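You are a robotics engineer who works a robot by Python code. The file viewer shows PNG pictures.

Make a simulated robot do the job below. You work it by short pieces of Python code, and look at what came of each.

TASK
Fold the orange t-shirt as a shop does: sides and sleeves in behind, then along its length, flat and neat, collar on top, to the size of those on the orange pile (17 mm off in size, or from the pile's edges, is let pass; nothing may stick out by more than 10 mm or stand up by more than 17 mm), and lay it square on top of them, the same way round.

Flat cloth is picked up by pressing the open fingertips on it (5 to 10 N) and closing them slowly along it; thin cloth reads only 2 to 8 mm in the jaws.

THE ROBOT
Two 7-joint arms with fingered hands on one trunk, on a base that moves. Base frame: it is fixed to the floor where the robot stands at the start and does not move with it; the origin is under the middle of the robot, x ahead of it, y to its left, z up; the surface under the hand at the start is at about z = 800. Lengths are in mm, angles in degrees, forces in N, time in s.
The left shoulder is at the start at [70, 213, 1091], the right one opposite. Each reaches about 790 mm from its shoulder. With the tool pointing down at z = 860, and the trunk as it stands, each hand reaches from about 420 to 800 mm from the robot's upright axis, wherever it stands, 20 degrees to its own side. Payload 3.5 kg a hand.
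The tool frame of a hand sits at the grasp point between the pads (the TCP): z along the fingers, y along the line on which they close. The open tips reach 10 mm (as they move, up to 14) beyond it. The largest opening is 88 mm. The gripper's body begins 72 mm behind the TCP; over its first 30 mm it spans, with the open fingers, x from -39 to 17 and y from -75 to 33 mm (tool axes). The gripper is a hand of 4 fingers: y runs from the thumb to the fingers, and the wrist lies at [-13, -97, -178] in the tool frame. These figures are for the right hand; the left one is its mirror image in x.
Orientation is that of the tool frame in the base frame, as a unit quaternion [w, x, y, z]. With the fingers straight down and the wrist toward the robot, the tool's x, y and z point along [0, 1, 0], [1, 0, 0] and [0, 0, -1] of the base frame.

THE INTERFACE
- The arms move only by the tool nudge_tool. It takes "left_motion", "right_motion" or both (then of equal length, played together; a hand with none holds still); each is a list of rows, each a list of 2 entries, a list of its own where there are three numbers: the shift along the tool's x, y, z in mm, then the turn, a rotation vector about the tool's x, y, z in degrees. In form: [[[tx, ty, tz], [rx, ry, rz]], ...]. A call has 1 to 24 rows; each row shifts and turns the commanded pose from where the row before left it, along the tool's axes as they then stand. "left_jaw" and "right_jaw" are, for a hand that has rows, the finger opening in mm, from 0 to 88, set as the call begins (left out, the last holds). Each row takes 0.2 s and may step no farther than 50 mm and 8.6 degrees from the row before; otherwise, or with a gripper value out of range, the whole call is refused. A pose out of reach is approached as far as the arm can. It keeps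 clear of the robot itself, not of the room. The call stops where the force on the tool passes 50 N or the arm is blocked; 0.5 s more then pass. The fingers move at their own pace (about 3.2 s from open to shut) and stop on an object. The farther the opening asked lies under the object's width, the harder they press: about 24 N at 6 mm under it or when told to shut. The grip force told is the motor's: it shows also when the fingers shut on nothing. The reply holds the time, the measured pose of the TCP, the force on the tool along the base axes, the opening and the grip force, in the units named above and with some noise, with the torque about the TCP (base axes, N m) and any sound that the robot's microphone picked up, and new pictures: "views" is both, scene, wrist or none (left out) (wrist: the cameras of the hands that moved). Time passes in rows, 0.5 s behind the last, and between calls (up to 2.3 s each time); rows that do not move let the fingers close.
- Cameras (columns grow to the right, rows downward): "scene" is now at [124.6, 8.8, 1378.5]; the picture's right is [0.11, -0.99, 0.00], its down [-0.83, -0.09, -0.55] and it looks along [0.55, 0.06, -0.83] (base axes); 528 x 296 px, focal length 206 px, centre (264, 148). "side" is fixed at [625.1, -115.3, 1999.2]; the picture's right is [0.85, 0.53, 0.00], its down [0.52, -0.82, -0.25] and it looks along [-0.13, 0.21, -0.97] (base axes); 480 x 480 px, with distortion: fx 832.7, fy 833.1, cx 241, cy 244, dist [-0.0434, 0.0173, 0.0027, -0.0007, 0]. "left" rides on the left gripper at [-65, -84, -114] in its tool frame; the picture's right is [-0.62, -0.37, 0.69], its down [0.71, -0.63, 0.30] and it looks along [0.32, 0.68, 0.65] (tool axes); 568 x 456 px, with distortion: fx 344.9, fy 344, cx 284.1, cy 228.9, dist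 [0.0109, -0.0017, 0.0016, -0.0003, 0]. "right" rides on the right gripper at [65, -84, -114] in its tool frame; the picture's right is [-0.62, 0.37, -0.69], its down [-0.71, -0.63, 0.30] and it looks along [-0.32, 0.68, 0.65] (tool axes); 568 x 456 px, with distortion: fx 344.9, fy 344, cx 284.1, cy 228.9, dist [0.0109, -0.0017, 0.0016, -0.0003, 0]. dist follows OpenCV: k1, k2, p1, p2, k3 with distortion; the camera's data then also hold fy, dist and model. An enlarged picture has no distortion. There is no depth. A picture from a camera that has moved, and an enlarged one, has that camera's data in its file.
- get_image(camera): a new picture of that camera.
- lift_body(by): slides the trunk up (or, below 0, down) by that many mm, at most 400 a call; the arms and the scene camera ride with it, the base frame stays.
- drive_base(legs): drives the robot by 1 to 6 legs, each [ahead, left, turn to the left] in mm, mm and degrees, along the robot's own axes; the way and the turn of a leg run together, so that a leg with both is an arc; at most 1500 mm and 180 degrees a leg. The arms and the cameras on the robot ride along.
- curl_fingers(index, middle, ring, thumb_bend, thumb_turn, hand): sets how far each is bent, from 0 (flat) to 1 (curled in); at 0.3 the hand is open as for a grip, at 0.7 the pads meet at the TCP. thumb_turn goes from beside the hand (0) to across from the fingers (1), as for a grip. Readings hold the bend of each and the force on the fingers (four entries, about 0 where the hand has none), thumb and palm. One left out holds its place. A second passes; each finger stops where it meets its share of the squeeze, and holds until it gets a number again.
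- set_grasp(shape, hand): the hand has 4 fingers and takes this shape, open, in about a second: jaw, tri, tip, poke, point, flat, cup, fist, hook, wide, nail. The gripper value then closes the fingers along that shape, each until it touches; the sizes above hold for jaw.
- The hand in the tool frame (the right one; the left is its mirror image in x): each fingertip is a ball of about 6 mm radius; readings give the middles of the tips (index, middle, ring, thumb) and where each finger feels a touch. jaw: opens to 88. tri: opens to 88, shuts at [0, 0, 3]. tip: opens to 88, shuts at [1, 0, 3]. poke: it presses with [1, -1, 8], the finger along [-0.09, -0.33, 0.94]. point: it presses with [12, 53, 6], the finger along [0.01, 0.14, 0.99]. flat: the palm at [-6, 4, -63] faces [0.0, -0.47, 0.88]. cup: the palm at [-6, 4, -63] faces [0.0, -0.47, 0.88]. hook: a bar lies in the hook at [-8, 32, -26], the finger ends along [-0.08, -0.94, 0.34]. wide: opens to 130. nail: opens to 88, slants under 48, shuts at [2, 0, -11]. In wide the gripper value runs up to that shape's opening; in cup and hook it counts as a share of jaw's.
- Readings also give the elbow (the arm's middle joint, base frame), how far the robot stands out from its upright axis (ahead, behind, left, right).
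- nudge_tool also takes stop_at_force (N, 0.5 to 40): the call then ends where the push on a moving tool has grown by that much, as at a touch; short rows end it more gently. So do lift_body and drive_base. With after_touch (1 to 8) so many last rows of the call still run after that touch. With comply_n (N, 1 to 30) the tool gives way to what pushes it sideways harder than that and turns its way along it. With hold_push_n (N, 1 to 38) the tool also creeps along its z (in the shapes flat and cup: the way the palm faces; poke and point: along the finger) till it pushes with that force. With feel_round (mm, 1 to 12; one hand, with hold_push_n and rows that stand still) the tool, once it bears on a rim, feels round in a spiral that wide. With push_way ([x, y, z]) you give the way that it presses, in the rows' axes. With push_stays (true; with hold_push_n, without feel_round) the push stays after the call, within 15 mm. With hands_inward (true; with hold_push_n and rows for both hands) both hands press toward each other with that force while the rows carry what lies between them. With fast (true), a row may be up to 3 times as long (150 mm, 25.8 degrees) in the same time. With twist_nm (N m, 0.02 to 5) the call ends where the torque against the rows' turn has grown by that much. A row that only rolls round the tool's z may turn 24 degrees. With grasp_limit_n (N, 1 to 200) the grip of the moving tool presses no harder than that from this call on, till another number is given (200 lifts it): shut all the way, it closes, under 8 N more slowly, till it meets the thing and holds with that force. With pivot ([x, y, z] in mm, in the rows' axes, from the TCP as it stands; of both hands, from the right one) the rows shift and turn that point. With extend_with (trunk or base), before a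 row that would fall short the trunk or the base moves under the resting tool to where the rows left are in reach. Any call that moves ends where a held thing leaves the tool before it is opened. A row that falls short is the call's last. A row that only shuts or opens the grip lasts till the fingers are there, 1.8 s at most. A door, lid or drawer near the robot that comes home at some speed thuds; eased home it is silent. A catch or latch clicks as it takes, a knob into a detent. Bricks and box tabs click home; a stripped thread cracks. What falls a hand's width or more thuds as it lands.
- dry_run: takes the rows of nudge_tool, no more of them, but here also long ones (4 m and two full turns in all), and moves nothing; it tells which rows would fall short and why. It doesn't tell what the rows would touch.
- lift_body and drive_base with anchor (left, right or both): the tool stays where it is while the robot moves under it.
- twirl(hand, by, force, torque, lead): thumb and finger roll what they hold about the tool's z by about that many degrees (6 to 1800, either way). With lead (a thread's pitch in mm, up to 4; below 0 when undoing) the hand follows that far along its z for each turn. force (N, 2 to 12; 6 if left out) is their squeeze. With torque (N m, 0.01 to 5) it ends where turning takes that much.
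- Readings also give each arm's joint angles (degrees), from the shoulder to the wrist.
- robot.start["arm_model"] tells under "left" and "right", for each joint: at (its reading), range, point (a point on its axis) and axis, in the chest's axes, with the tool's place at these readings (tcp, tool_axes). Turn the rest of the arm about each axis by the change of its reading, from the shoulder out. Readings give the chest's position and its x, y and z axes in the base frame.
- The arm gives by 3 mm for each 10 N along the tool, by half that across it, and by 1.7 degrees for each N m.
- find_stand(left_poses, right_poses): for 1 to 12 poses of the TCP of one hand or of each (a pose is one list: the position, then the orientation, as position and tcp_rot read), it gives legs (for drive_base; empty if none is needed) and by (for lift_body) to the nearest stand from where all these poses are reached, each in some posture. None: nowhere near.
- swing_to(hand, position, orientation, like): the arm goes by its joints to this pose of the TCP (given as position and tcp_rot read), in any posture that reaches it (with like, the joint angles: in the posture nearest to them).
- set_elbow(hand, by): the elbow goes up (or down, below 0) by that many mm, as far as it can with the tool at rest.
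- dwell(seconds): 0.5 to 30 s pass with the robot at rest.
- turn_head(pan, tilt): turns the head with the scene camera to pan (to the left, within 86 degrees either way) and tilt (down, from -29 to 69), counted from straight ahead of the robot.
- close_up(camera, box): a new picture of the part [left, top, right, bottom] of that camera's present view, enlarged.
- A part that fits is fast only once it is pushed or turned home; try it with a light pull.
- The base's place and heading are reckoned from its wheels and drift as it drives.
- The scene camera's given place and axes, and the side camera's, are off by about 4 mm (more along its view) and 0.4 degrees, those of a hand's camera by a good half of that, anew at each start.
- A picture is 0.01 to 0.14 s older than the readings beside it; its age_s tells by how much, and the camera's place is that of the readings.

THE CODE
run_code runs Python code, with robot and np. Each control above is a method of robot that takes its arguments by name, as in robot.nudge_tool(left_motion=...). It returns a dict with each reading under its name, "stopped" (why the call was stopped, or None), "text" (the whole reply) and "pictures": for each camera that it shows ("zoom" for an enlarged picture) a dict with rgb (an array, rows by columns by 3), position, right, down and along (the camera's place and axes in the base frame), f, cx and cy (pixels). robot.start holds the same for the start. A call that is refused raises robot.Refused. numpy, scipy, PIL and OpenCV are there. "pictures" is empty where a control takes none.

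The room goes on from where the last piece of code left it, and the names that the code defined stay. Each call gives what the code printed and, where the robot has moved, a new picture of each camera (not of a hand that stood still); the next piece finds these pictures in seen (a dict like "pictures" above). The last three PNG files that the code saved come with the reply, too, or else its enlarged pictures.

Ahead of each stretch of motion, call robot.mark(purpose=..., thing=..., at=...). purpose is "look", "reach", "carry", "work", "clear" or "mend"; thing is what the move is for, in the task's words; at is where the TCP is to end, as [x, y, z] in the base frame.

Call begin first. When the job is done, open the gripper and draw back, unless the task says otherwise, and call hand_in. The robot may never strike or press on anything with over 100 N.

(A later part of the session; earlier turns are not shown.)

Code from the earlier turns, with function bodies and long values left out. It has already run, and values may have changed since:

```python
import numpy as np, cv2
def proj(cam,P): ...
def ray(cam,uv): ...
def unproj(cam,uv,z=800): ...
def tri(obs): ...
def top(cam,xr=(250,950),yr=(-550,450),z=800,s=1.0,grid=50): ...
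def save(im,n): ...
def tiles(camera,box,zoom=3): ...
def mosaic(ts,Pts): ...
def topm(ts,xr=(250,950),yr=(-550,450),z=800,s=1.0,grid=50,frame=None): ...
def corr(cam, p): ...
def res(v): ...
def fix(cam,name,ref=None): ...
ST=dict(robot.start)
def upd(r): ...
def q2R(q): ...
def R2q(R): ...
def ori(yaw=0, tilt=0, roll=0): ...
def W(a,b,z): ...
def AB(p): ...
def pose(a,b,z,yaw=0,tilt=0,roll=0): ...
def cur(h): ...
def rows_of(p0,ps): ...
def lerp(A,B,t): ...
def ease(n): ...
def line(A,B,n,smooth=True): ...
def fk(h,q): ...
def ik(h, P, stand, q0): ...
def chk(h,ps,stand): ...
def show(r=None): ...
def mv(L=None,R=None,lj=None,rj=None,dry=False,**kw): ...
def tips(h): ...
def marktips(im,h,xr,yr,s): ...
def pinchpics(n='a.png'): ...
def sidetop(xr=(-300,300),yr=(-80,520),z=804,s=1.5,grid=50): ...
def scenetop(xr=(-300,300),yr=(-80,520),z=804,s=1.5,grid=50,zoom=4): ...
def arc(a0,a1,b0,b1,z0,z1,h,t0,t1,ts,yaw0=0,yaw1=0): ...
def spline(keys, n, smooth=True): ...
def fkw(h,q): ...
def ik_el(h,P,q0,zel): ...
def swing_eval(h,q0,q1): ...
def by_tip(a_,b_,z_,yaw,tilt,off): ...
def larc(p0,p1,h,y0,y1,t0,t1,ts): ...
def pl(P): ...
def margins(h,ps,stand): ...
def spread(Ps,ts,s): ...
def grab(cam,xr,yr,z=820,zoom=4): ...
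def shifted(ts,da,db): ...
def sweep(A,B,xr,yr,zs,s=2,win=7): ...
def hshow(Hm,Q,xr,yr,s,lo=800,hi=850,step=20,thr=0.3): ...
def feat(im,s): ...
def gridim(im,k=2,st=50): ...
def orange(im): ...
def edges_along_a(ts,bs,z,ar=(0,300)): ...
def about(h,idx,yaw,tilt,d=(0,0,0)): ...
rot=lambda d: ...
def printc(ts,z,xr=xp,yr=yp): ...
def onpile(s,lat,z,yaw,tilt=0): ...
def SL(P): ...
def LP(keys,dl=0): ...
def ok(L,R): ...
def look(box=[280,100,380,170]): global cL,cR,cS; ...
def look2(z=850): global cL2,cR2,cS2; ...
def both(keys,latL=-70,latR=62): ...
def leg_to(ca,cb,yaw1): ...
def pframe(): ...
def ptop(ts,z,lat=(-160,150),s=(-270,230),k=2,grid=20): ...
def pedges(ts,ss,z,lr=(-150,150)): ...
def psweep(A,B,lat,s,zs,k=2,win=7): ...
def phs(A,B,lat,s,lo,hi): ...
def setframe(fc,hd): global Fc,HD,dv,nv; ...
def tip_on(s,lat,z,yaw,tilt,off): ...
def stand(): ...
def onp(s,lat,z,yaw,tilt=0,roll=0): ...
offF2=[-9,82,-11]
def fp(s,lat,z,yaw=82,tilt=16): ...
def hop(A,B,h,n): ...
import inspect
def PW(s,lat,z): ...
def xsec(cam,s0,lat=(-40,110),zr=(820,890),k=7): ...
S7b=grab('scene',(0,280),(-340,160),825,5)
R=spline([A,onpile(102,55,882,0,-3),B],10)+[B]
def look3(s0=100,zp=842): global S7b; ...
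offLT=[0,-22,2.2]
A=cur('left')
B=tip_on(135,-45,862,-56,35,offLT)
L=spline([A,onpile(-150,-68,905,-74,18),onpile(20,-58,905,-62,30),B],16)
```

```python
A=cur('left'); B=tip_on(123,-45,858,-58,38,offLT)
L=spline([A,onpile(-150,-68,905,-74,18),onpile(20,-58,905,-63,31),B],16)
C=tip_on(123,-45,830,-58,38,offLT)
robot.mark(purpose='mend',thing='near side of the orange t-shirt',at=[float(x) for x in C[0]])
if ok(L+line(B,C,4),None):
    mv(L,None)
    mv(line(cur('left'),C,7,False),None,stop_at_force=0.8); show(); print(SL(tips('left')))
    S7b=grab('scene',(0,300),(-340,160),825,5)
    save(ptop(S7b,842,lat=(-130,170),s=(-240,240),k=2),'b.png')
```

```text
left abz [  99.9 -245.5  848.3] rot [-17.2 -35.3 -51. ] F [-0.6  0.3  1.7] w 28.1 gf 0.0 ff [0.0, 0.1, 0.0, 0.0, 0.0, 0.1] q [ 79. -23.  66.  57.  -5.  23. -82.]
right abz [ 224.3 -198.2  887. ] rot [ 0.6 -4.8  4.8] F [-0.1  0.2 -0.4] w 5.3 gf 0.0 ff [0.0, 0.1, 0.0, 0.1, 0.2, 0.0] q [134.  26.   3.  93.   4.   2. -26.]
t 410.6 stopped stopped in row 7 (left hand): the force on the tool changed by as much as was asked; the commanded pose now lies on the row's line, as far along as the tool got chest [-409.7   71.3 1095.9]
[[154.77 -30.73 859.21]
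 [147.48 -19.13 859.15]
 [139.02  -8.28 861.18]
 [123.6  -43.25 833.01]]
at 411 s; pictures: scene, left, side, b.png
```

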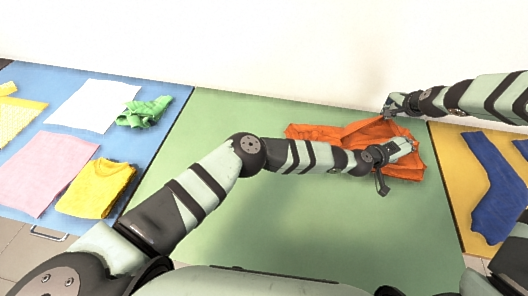

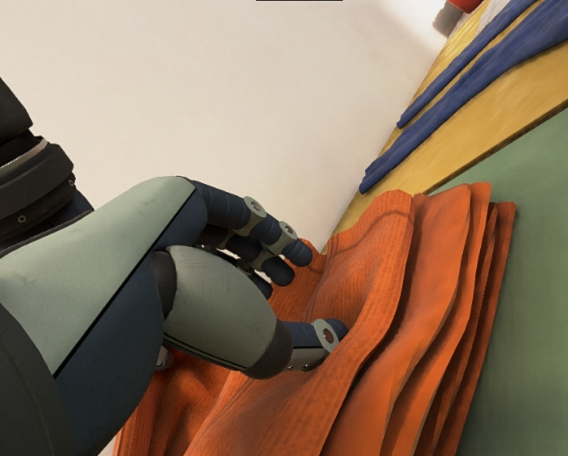

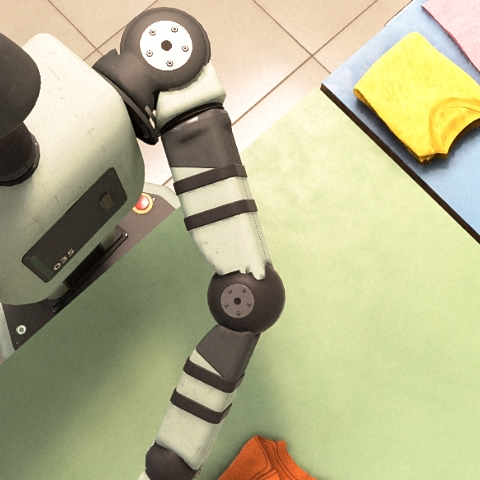

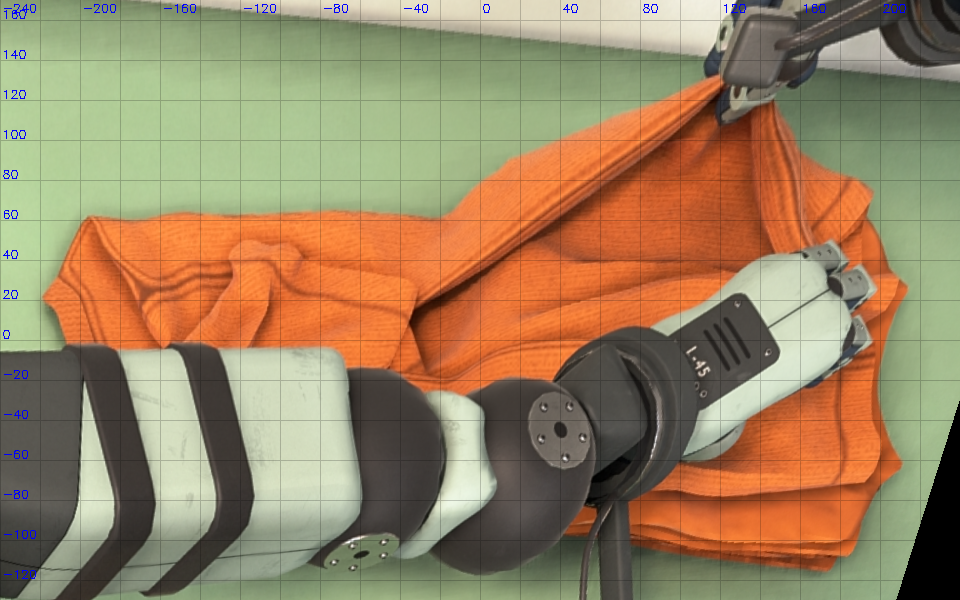

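```python
A=cur('left'); B=tip_on(127,-58,833.5,-58,38,offLT)
mv(line(A,B,6)+[B],None); show(); print(SL(tips('left')))
S7b=grab('scene',(0,300),(-340,160),825,5)
save(ptop(S7b,842,lat=(-130,170),s=(-40,240),k=3),'b.png')
save(robot.get_image(camera='right')['pictures']['right']['rgb'],'c.png')
```

```text
left abz [  86.1 -249.7  848.4] rot [-17.6 -35.6 -51. ] F [-0.1  0.3  1.6] w 30.0 gf 0.2 ff [0.0, 0.1, 0.0, 0.0, 0.0, 0.0] q [ 79. -23.  66.  60.  -6.  26. -82.]
right abz [ 224.3 -198.2  886.9] rot [ 0.6 -4.8  4.8] F [-0.2  0.4 -0.4] w 5.3 gf 0.1 ff [0.1, 0.0, 0.0, 0.1, 0.0, 0.0] q [134.  26.   3.  93.   4.   2. -26.]
t 414.0 stopped None chest [-409.7   71.2 1095.9]
[[157.65 -44.86 859.47]
 [150.37 -33.25 859.36]
 [141.91 -22.39 861.33]
 [126.45 -58.18 832.22]]
at 414 s; pictures: scene, left, side, b.png, c.png
```

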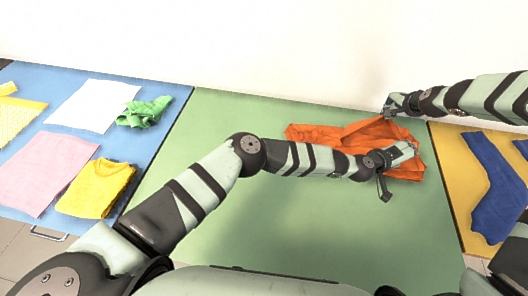

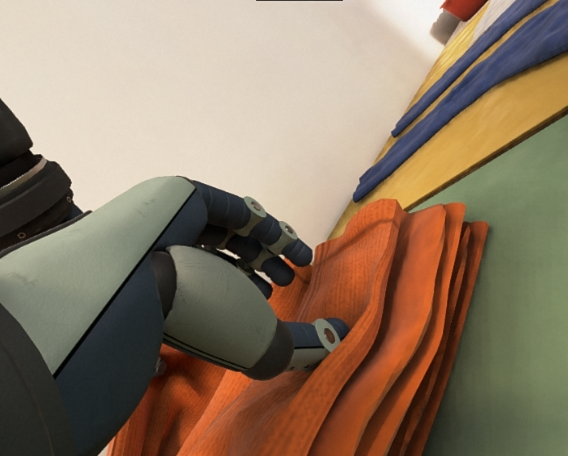

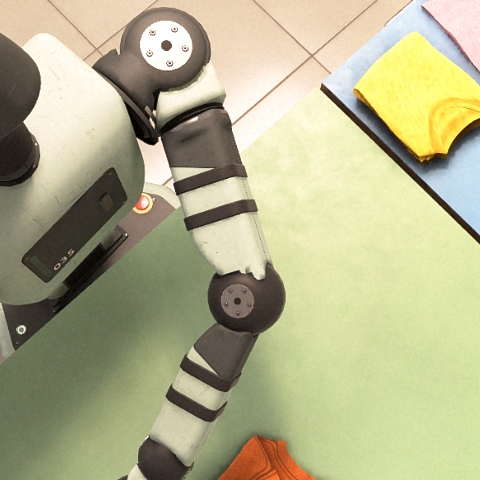

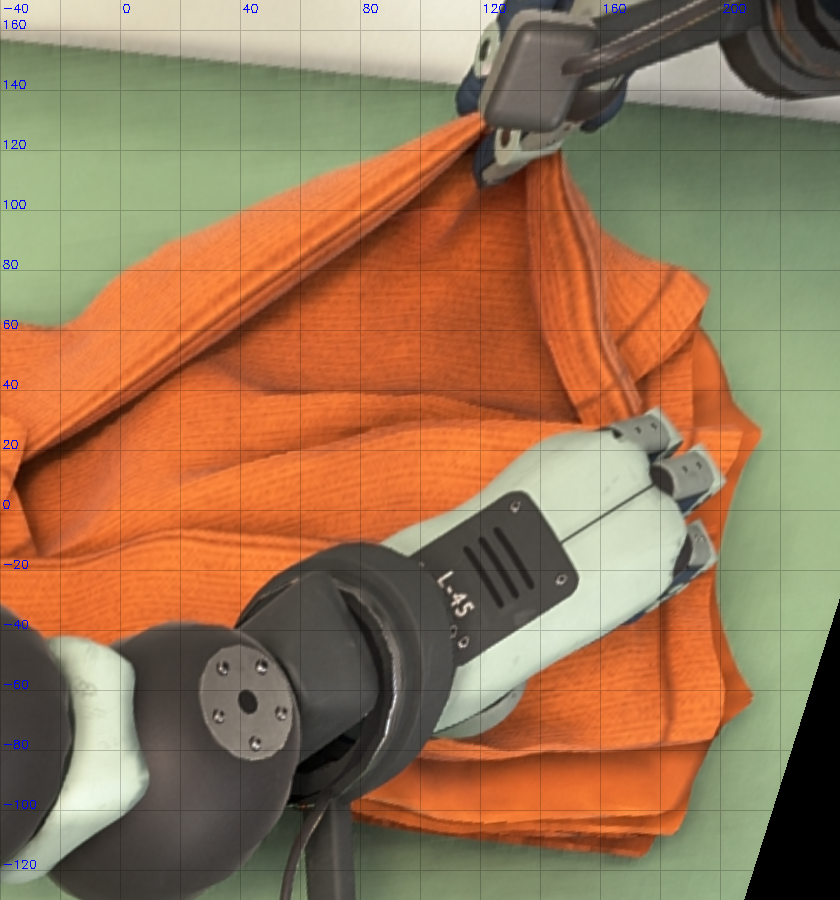

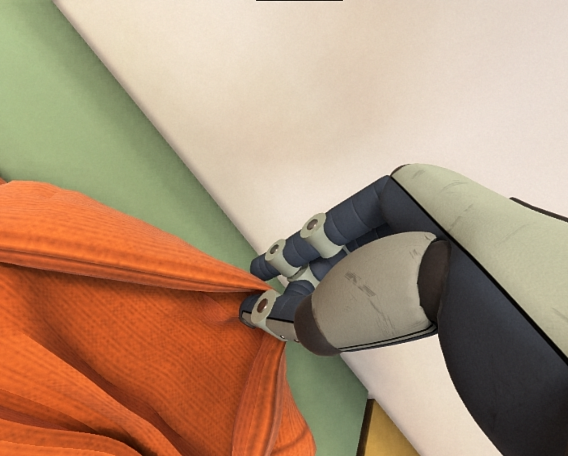

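```python
Lt=[fix(t,'left') for t in tiles('left',[100,150,540,456],2)]
save(ptop(Lt,836,lat=(-130,60),s=(60,240),k=4),'a.png')
save(robot.close_up(camera='left',box=[230,160,530,420])['pictures']['zoom']['rgb'],'b.png')
print(SL(np.array(Lt[0]['position'])))
save(ptop(S7b,836,lat=(-130,60),s=(60,240),k=4),'c.png')
```

```text
[  55.68 -179.18  889.98]
at 414 s; pictures: a.png, b.png, c.png
```

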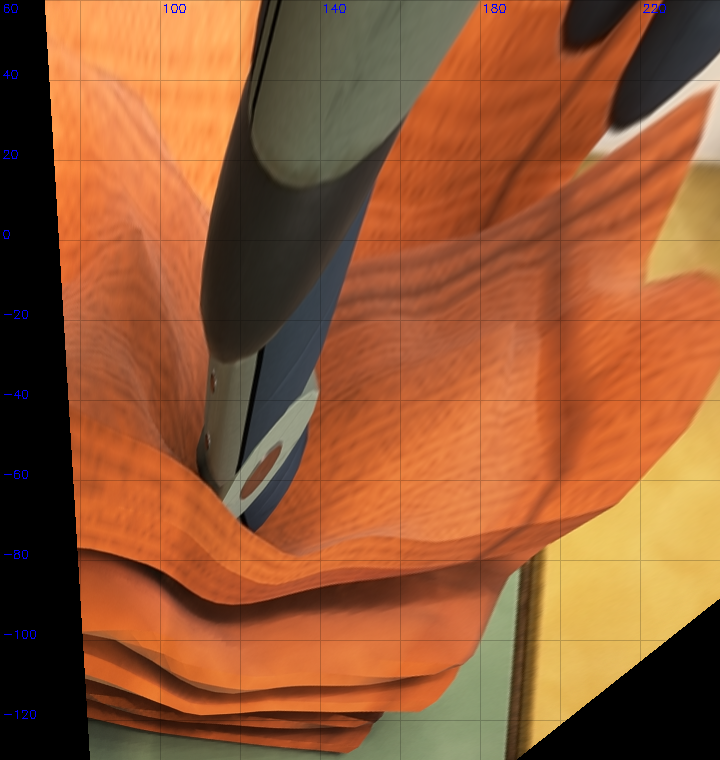

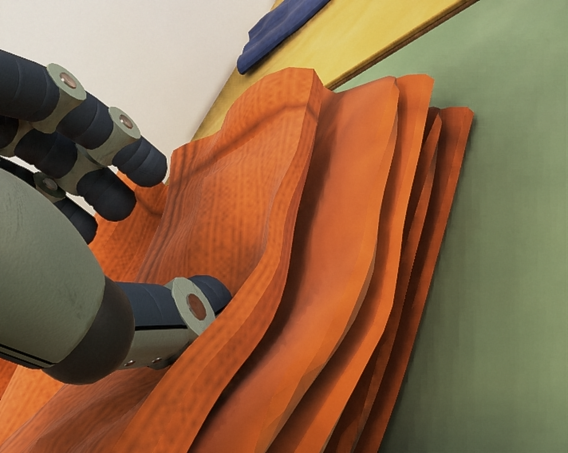

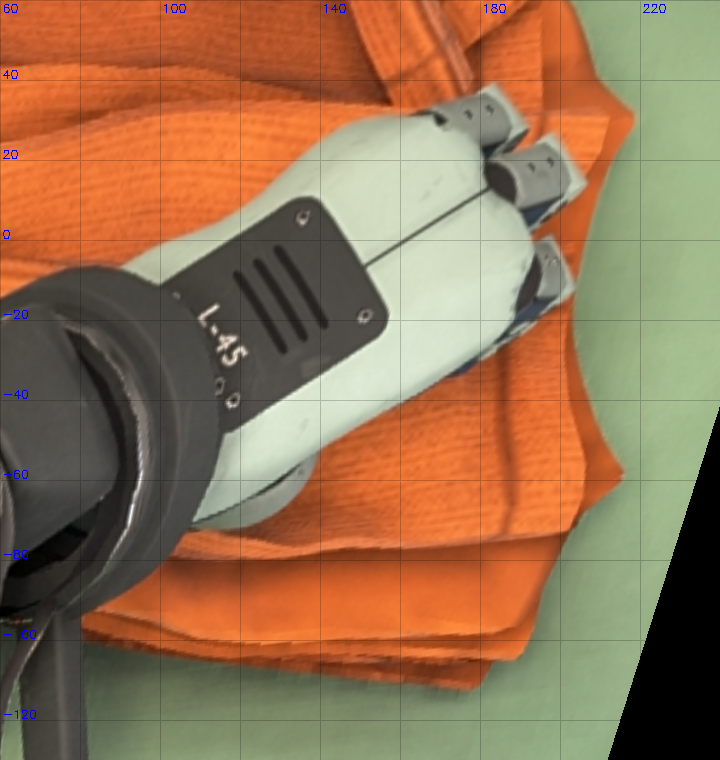

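```python
offRT=list(ST['right_fingertips'][3]); print(ST['right_fingertips'])
A=cur('right'); B=tip_on(107,43,841,0,10,offRT)
R=spline([A,tip_on(104,52,868,0,8,offRT),tip_on(106,44,853,0,10,offRT),B],10)+[B]
robot.mark(purpose='mend',thing='ruck in the orange t-shirt',at=[float(x) for x in tip_on(107,80,837,0,10,offRT)[0]])
if ok(None,R): mv(None,R)
show(); print(SL(tips('right')))
S7b=grab('scene',(0,300),(-340,160),825,5)
save(ptop(S7b,842,lat=(-130,170),s=(-40,240),k=3),'b.png')
```

```text
[[5.0, 9.8, 5.7], [-7.9, -4.3, -9.4], [-21.5, -8.5, -12.8], [-0.9, -10.7, 3.1]]
left abz [  86.  -249.7  848.4] rot [-17.6 -35.6 -51. ] F [-0.1  0.1  1.4] w 29.3 gf 0.0 ff [0.0, 0.0, 0.0, 0.1, 0.1, 0.0] q [ 79. -23.  66.  60.  -6.  26. -82.]
right abz [ 185.7 -206.5  846.3] rot [  0.6 -10.    4.8] F [-0.1  0.2 -0.3] w 5.3 gf 0.1 ff [0.0, 0.0, 0.0, 0.0, 0.0, 0.0] q [133.  31.  -0. 105.  -2.  18. -32.]
t 417.3 stopped None chest [-409.9   71.1 1095.9]
[[100.52  63.6  842.4 ]
 [113.4   47.05 854.79]
 [126.99  42.28 857.37]
 [106.35  42.94 841.39]]
at 418 s; pictures: scene, right, side, b.png
```

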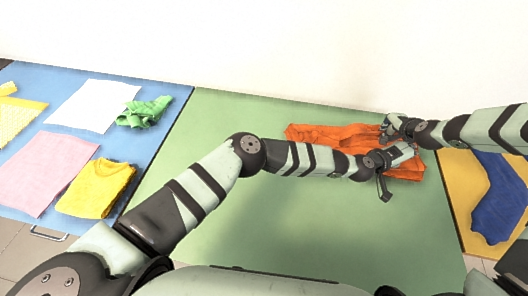

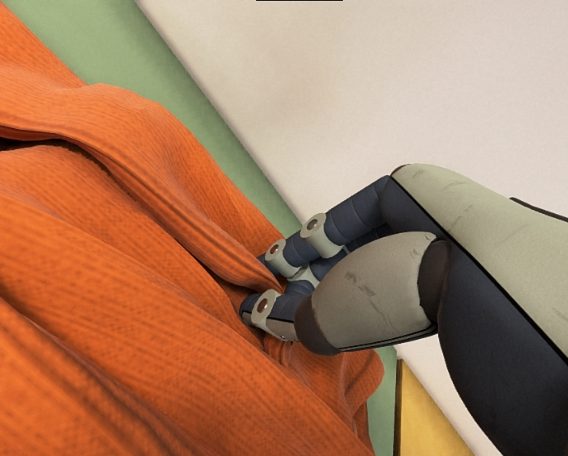

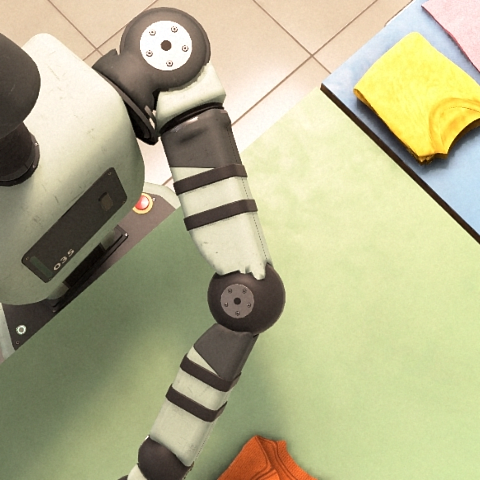

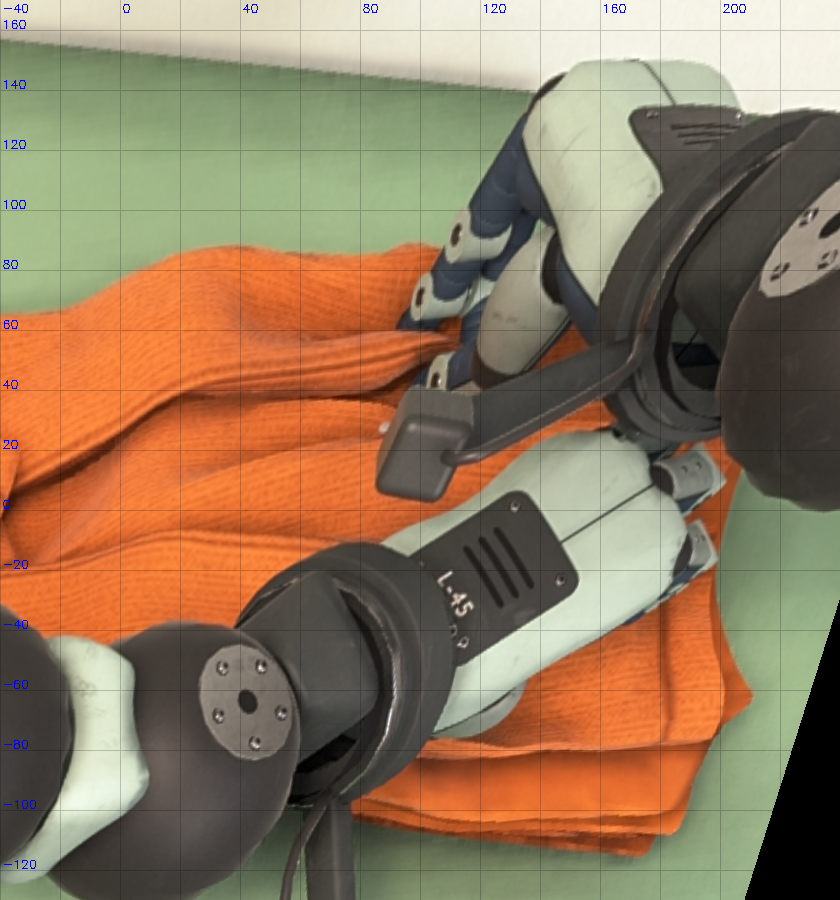

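```python
A=cur('right'); B=tip_on(107,44,839,0,10,offRT); C=tip_on(108,66,837,0,10,offRT)
mv(None,[B]+line(B,C,7,False)+[C]); show(); print(SL(tips('right')))
S7b=grab('scene',(0,300),(-340,160),825,5)
save(ptop(S7b,842,lat=(-130,170),s=(-40,240),k=3),'b.png')
```

```text
left abz [  85.9 -249.7  848.4] rot [-17.7 -35.5 -51. ] F [-0.1  0.2  1.5] w 30.0 gf 0.0 ff [0.1, 0.1, 0.0, 0.0, 0.0, 0.0] q [ 79. -23.  66.  60.  -6.  26. -82.]
right abz [ 208.3 -205.8  841.7] rot [  0.2 -10.    5.3] F [-0.5  0.3 -0.3] w 0.0 gf 0.1 ff [0.0, 0.1, 0.0, 0.0, 0.0, 0.0] q [129.  30.   2.  99.  -2.  16. -31.]
t 422.9 stopped None chest [-409.9   71.1 1095.9]
[[102.03  78.92 840.55]
 [114.62  69.67 850.26]
 [128.23  65.01 852.95]
 [107.71  65.5  836.8 ]]
at 424 s; pictures: scene, right, side, b.png
```

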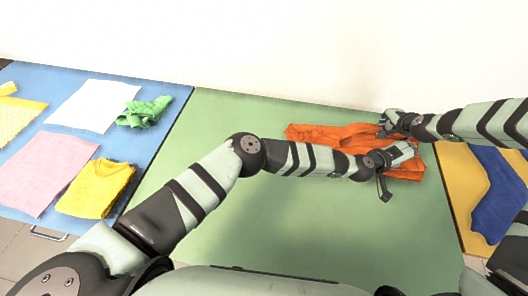

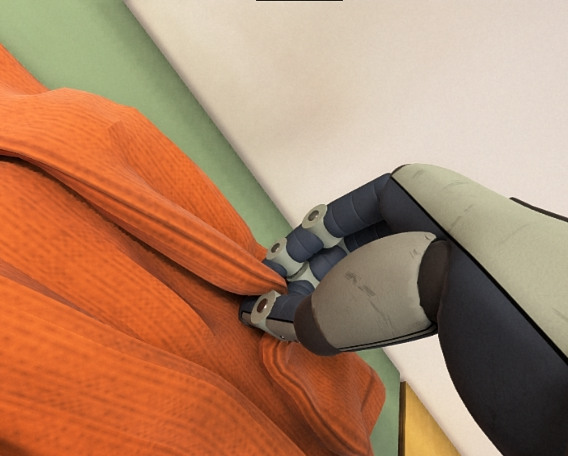

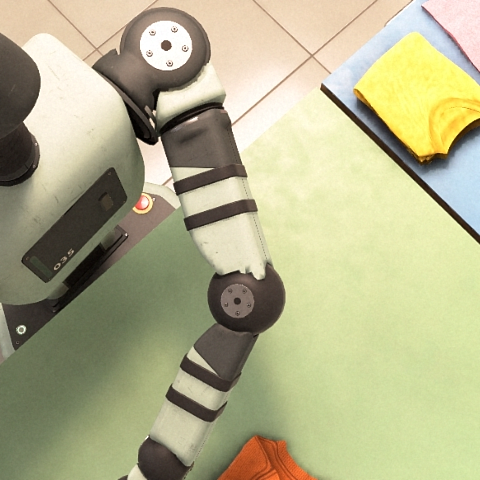

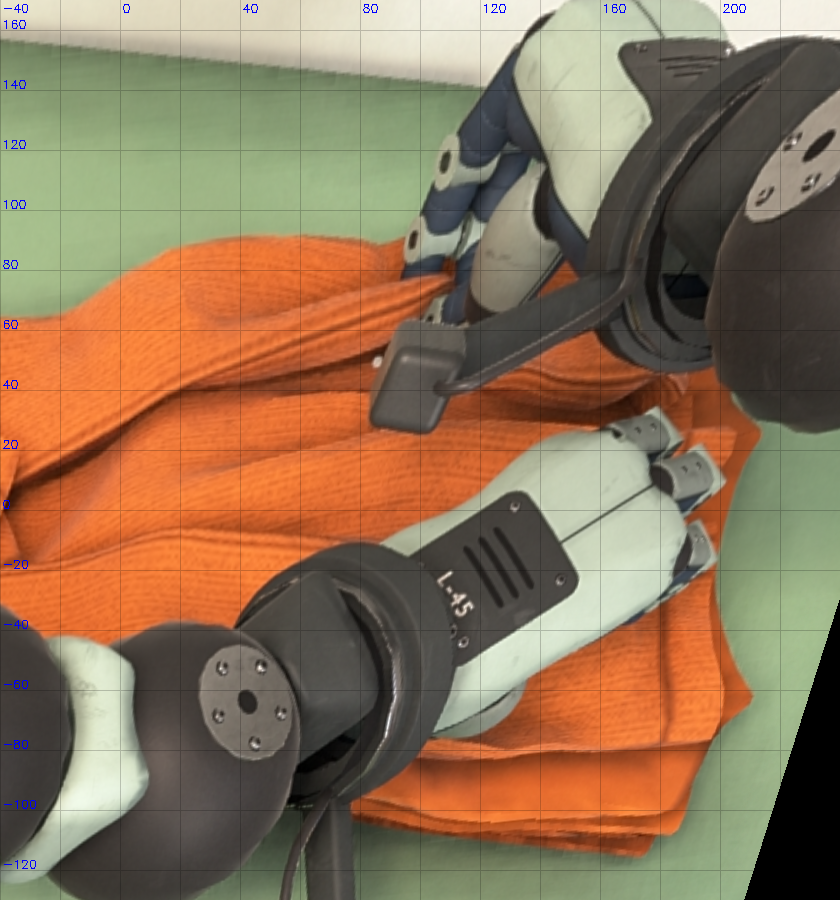

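```python
A=cur('right'); B=tip_on(107,40,843,0,10,offRT); C=tip_on(107,40,828,0,10,offRT)
mv(None,spline([A,tip_on(107,54,843,0,10,offRT),B],6))
mv(None,line(cur('right'),C,6,False),stop_at_force=0.9); show(); print(SL(tips('right')))
r=upd(robot.dwell(seconds=0.5)); show()
save(robot.close_up(camera='right',box=[120,220,360,440])['pictures']['zoom']['rgb'],'c.png')
```

```text
left abz [  86.  -249.8  848.4] rot [-17.6 -35.6 -51. ] F [-0.2  0.   1.2] w 29.7 gf 0.0 ff [0.0, 0.0, 0.0, 0.0, 0.0, 0.1] q [ 79. -23.  66.  60.  -6.  26. -82.]
right abz [ 182.7 -206.8  845.6] rot [  0.5 -10.2   5. ] F [0.2 0.1 0. ] w 0.0 gf 0.1 ff [0.1, 0.0, 0.1, 0.0, 0.1, 0.0] q [133.  31.  -1. 106.  -3.  19. -32.]
t 429.3 stopped stopped in row 3 (right hand): the force on the tool changed by as much as was asked (hand on the other arm); the commanded pose now lies on the row's line, as far along as the tool got chest [-409.9   71.1 1095.9]
[[101.72  51.2  845.74]
 [113.43  44.   854.07]
 [127.03  39.25 856.65]
 [106.41  39.93 840.64]]
left abz [  86.  -249.8  848.3] rot [-17.6 -35.6 -51. ] F [-0.5  0.3  1.2] w 30.5 gf 0.0 ff [0.0, 0.0, 0.0, 0.1, 0.0, 0.0] q [ 79. -23.  66.  60.  -6.  26. -82.]
right abz [ 182.7 -206.8  845.5] rot [  0.5 -10.1   5. ] F [ 0.2  0.1 -0.1] w 0.0 gf 0.0 ff [0.0, 0.0, 0.0, 0.1, 0.1, 0.0] q [133.  31.  -1. 106.  -3.  19. -32.]
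t 430.1 stopped None chest [-409.9   71.1 1095.9]
at 430 s; pictures: scene, right, side, c.png
```

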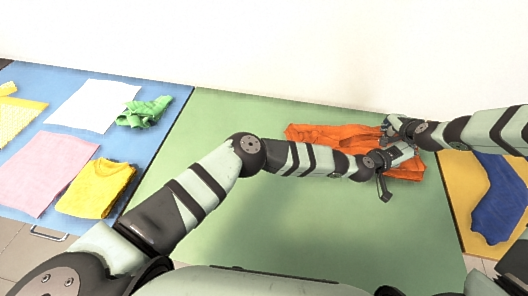

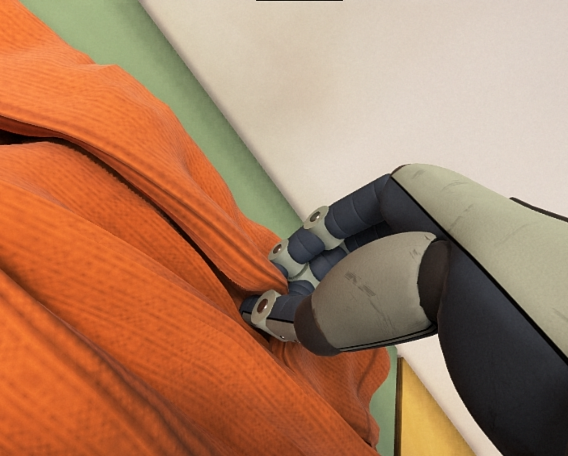

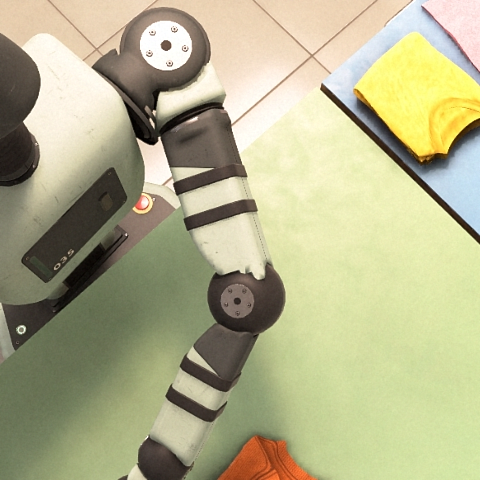

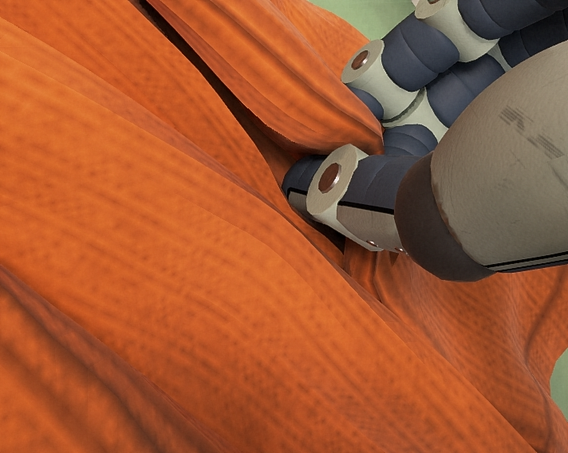

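```python
A=cur('right'); B=tip_on(107,41,842,0,-3,offRT); C=tip_on(107,41,828,0,-3,offRT)
mv(None,line(A,B,4)+[B]); show()
mv(None,line(cur('right'),C,6,False),stop_at_force=0.9); show(); print(SL(tips('right')))
save(robot.close_up(camera='right',box=[120,220,360,440])['pictures']['zoom']['rgb'],'c.png')
```

```text
left abz [  86.1 -249.4  848.5] rot [-17.6 -35.6 -51. ] F [-0.1  0.2  1.5] w 30.1 gf 0.1 ff [0.1, 0.0, 0.1, 0.0, 0.0, 0.1] q [ 79. -23.  66.  60.  -6.  26. -82.]
right abz [ 184.6 -207.7  844.3] rot [-0.2  3.1  5.1] F [ 0.3 -0.   0.2] w 0.0 gf 0.1 ff [0.0, 0.0, 0.0, 0.1, 0.0, 0.1] q [132.  26.   1.  96.   4.  -1. -26.]
t 431.5 stopped None chest [-409.6   71.5 1095.9]
left abz [  85.9 -249.7  848.4] rot [-17.6 -35.6 -51. ] F [0.  0.3 1.5] w 31.1 gf 0.0 ff [0.1, 0.0, 0.0, 0.0, 0.0, 0.1] q [ 79. -23.  66.  60.  -6.  26. -82.]
right abz [ 185.5 -207.8  840.6] rot [-0.1  3.   5. ] F [0.3 0.3 0.3] w 0.0 gf 0.0 ff [0.1, 0.1, 0.0, 0.0, 0.0, 0.0] q [131.  26.   1.  96.   4.  -0. -26.]
t 432.9 stopped stopped in row 4 (right hand): the force on the tool changed by as much as was asked; the commanded pose now lies on the row's line, as far along as the tool got chest [-409.8   71.2 1095.9]
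[[102.98  52.66 840.59]
 [114.68  48.76 850.22]
 [128.28  44.74 853.83]
 [107.68  41.71 838.07]]
at 433 s; pictures: scene, right, side, c.png
```

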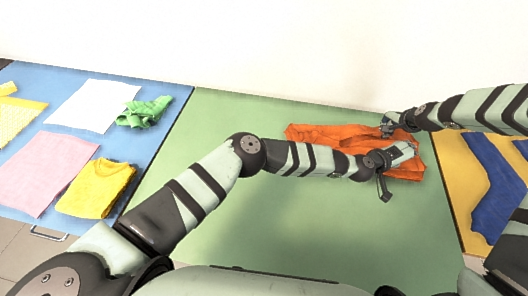

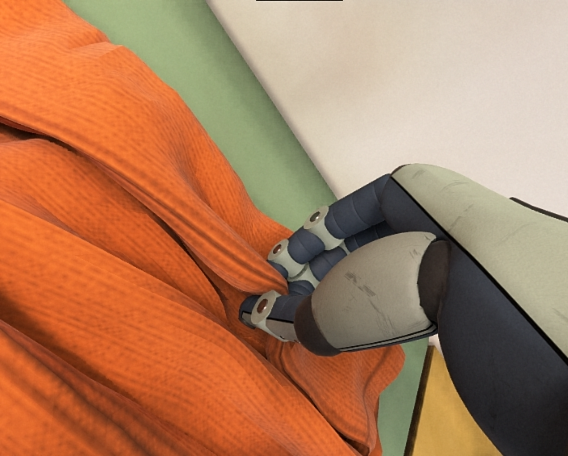

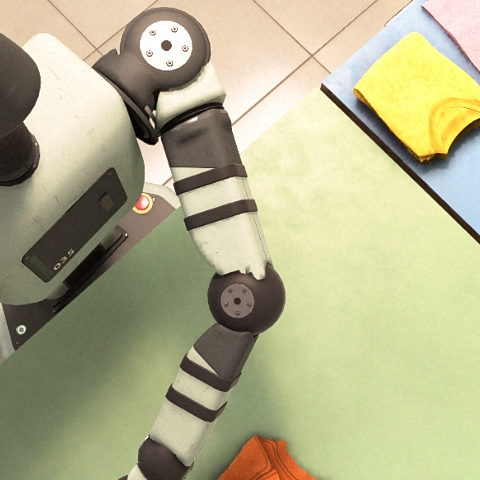

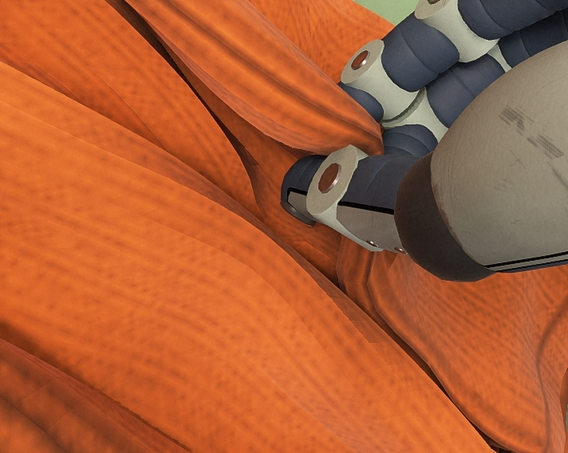

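```python
A=cur('right'); B=tip_on(107.5,42,834,0,-3,offRT)
mv(None,line(A,B,2,False)+[B]*3); show(); print(ST.get('right_mean force'))
f0=ST['right_contact_force'][2]
C=tip_on(108,62,832.5,0,-1,offRT)
mv(None,line(B,C,7,False)+[C]*2); show(); print(SL(tips('right')))
S7b=grab('scene',(0,300),(-340,160),825,5)
save(ptop(S7b,842,lat=(-130,170),s=(-40,240),k=3),'b.png')
```

```text
left abz [  86.  -249.7  848.4] rot [-17.6 -35.6 -51. ] F [-0.2  0.4  1.4] w 30.2 gf 0.1 ff [0.0, 0.0, 0.1, 0.0, 0.0, 0.1] q [ 79. -23.  66.  60.  -6.  26. -82.]
right abz [ 185.3 -207.6  837.1] rot [-0.1  3.   5. ] F [0.5 0.  1. ] w 0.0 gf 0.0 ff [0.1, 0.0, 0.0, 0.0, 0.0, 0.0] q [131.  26.   1.  96.   4.   0. -26.]
t 434.2 stopped None chest [-409.8   71.2 1095.9]
[0.41, -0.07, 1.1]
left abz [  85.9 -249.7  848.5] rot [-17.7 -35.5 -51. ] F [0.  0.3 1.4] w 30.2 gf 0.1 ff [0.0, 0.0, 0.0, 0.1, 0.1, 0.0] q [ 79. -23.  66.  60.  -6.  26. -82.]
right abz [ 205.7 -206.4  835.2] rot [0.2 1.  4.9] F [-0.9  0.1  1.4] w 0.0 gf 0.0 ff [0.1, 0.1, 0.0, 0.0, 0.0, 0.0] q [128.  26.   2.  92.   3.   0. -26.]
t 436.4 stopped None chest [-410.    71.3 1095.9]
[[103.31  72.92 835.21]
 [115.04  68.67 844.64]
 [128.65  64.51 848.06]
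 [107.98  62.06 832.28]]
at 436 s; pictures: scene, right, side, b.png
```

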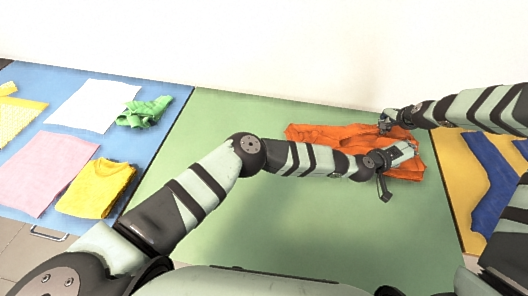

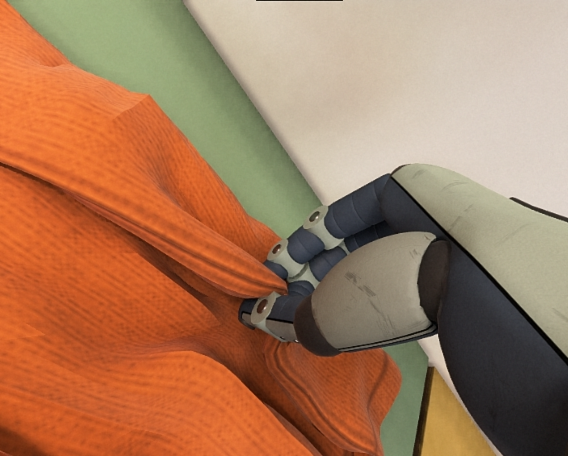

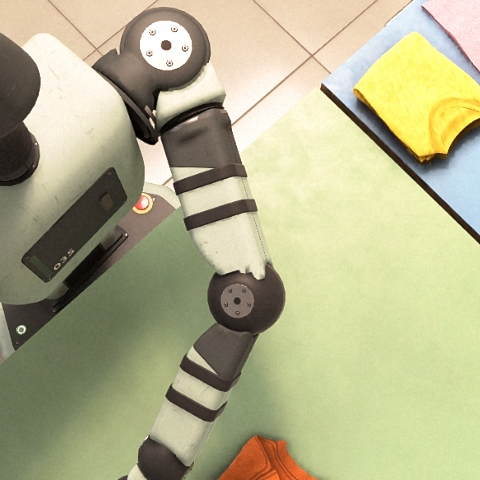

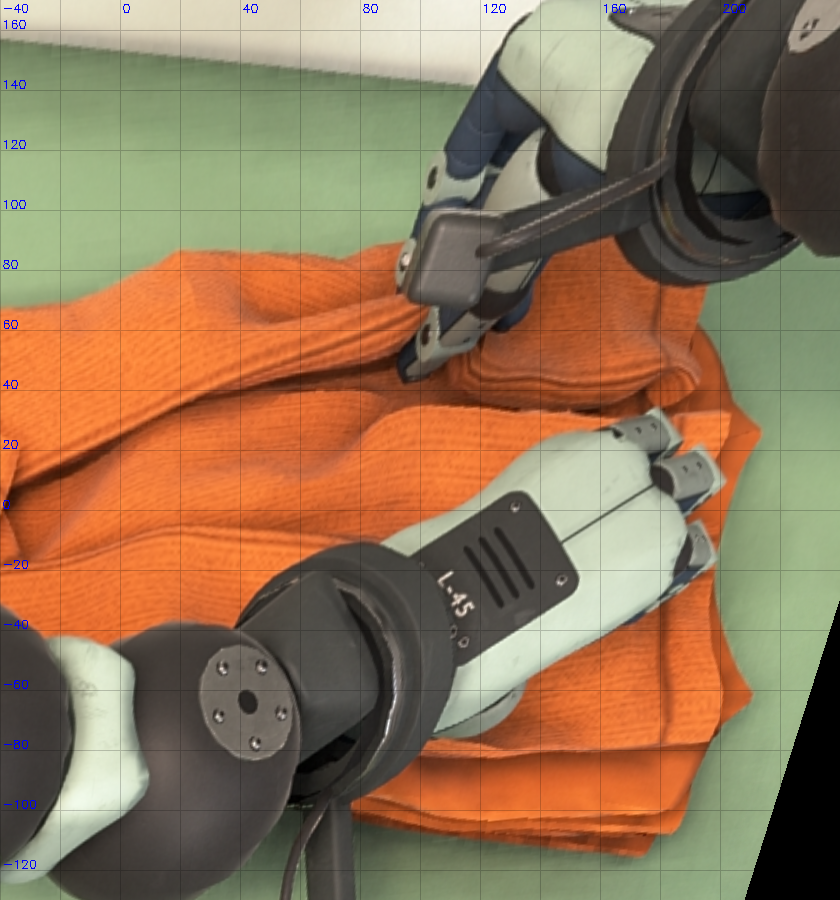

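```python
A=cur('right'); C=tip_on(111,78,831,0,0,offRT)
mv(None,line(A,C,6,False)+[C]*2); show(); print(SL(tips('right')))
S7b=grab('scene',(0,300),(-340,160),825,5)
save(ptop(S7b,836,lat=(-130,170),s=(-40,240),k=3),'b.png')
R9t=[fix(t,'right') for t in tiles('right',[0,50,420,456],2)]
save(ptop(R9t,836,lat=(-20,140),s=(0,220),k=4),'a.png')
```

```text
left abz [  85.9 -249.7  848.5] rot [-17.6 -35.6 -51. ] F [-0.2  0.1  1.4] w 30.9 gf 0.0 ff [0.0, 0.1, 0.1, 0.0, 0.1, 0.0] q [ 79. -23.  66.  60.  -6.  26. -82.]
right abz [ 221.6 -207.8  834.5] rot [-0.   0.2  5. ] F [-0.8  0.1  0.9] w 0.0 gf 0.2 ff [0.0, 0.1, 0.1, 0.0, 0.0, 0.0] q [126.  25.   3.  87.   2.  -1. -26.]
t 438.1 stopped None chest [-409.9   71.3 1095.9]
[[106.15  88.64 834.5 ]
 [117.84  84.27 843.91]
 [131.44  80.07 847.33]
 [110.85  77.83 831.43]]
at 439 s; pictures: scene, right, side, b.png, a.png
```

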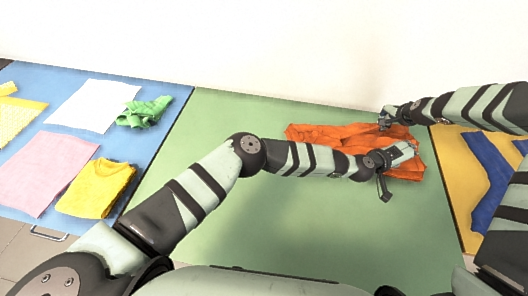

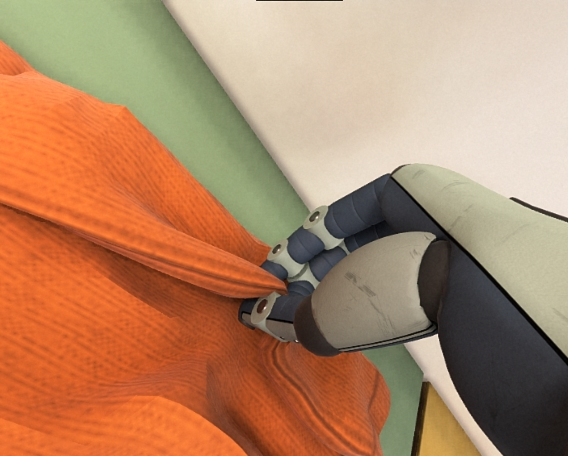

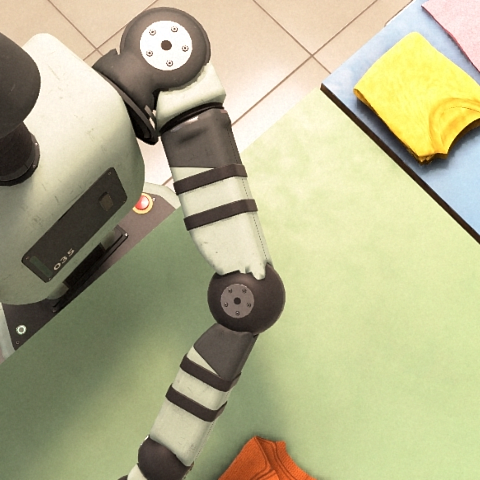

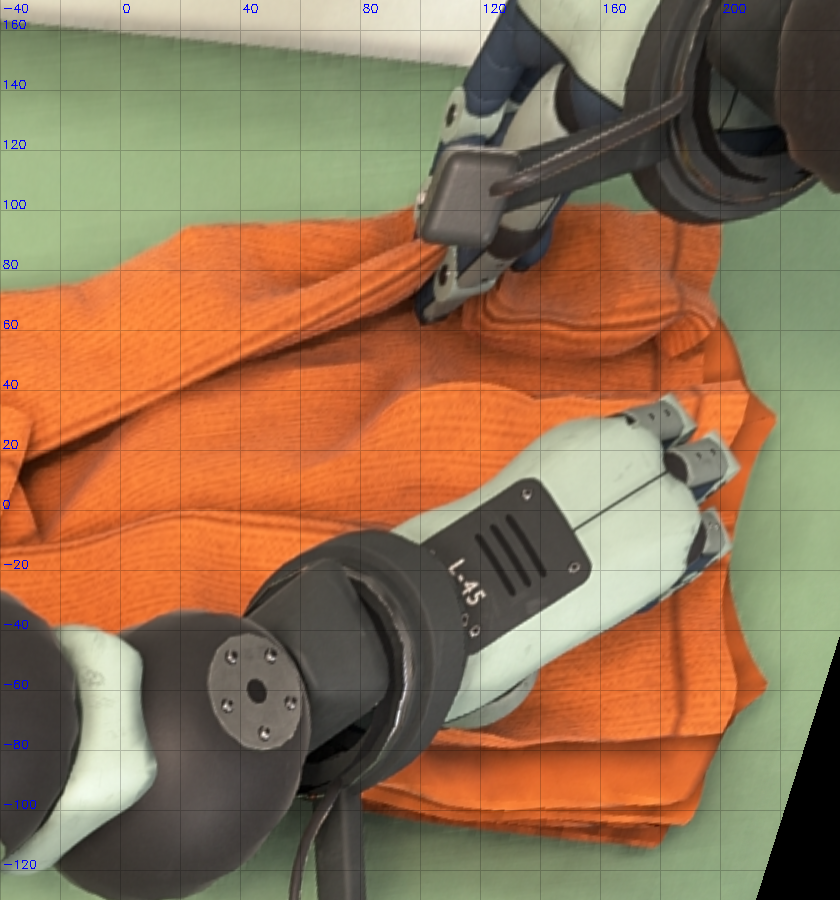

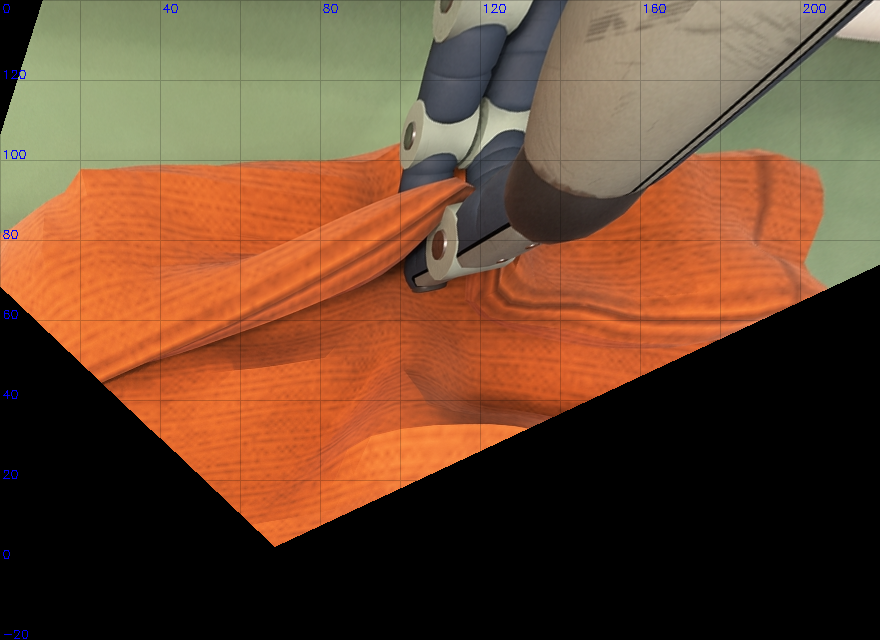

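```python
A=cur('right'); B=tip_on(110,48,853,0,-3,offRT)
mv(None,spline([A,tip_on(111,76,842,0,0,offRT),tip_on(110,62,852,0,-2,offRT),B],7))
A=cur('right')
robot.mark(purpose='clear',thing='far side flap of the orange t-shirt',at=[float(x) for x in onpile(165,62,890,0,-3)[0]])
mv(None,[A]*4,rj=26); show(); print(SL(tips('right')))
A=cur('right'); B=onpile(160,66,888,0,-3)
R=spline([A,onpile(112,58,878,0,-3),B],8)
if ok(None,R): mv(None,R)
show(); print(SL(tips('right')))
S7b=grab('scene',(0,300),(-340,160),825,5)
save(ptop(S7b,838,lat=(-130,170),s=(-40,240),k=3),'b.png')
R9t=[fix(t,'right') for t in tiles('right',[0,50,420,456],2)]
save(ptop(R9t,838,lat=(-20,140),s=(20,240),k=4),'a.png')
```

```text
left abz [  86.  -249.8  848.4] rot [-17.6 -35.6 -51. ] F [-0.6  0.3  1.4] w 31.1 gf 0.1 ff [0.0, 0.1, 0.1, 0.0, 0.0, 0.0] q [ 79. -23.  66.  60.  -6.  26. -82.]
right abz [ 191.6 -209.6  854.3] rot [-0.2  2.9  5.1] F [ 0.1 -0.2 -0.1] w 26.5 gf 0.1 ff [0.0, 0.2, 0.0, 0.0, 0.0, 0.0] q [132.  26.   1.  95.   4.  -3. -26.]
t 442.2 stopped None chest [-409.7   71.2 1095.9]
[[103.87  77.28 848.83]
 [118.47  77.64 849.54]
 [131.96  77.36 853.48]
 [108.92  38.69 853.61]]
left abz [  85.9 -249.9  848.3] rot [-17.6 -35.6 -51. ] F [-0.4  0.2  1.4] w 29.8 gf 0.0 ff [0.0, 0.0, 0.0, 0.0, 0.0, 0.1] q [ 79. -23.  66.  60.  -6.  26. -82.]
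right abz [ 203.5 -259.8  888.4] rot [-0.2  2.9  5.1] F [ 0.  -0.1  0.3] w 26.5 gf 0.1 ff [0.0, 0.1, 0.0, 0.1, 0.1, 0.0] q [136.  29.  -4.  88.   2. -12. -30.]
t 444.2 stopped None chest [-409.7   70.8 1095.9]
[[154.94  84.78 882.93]
 [169.54  85.13 883.64]
 [183.04  84.85 887.58]
 [159.99  46.18 887.71]]
at 444 s; pictures: scene, right, side, b.png, a.png
```

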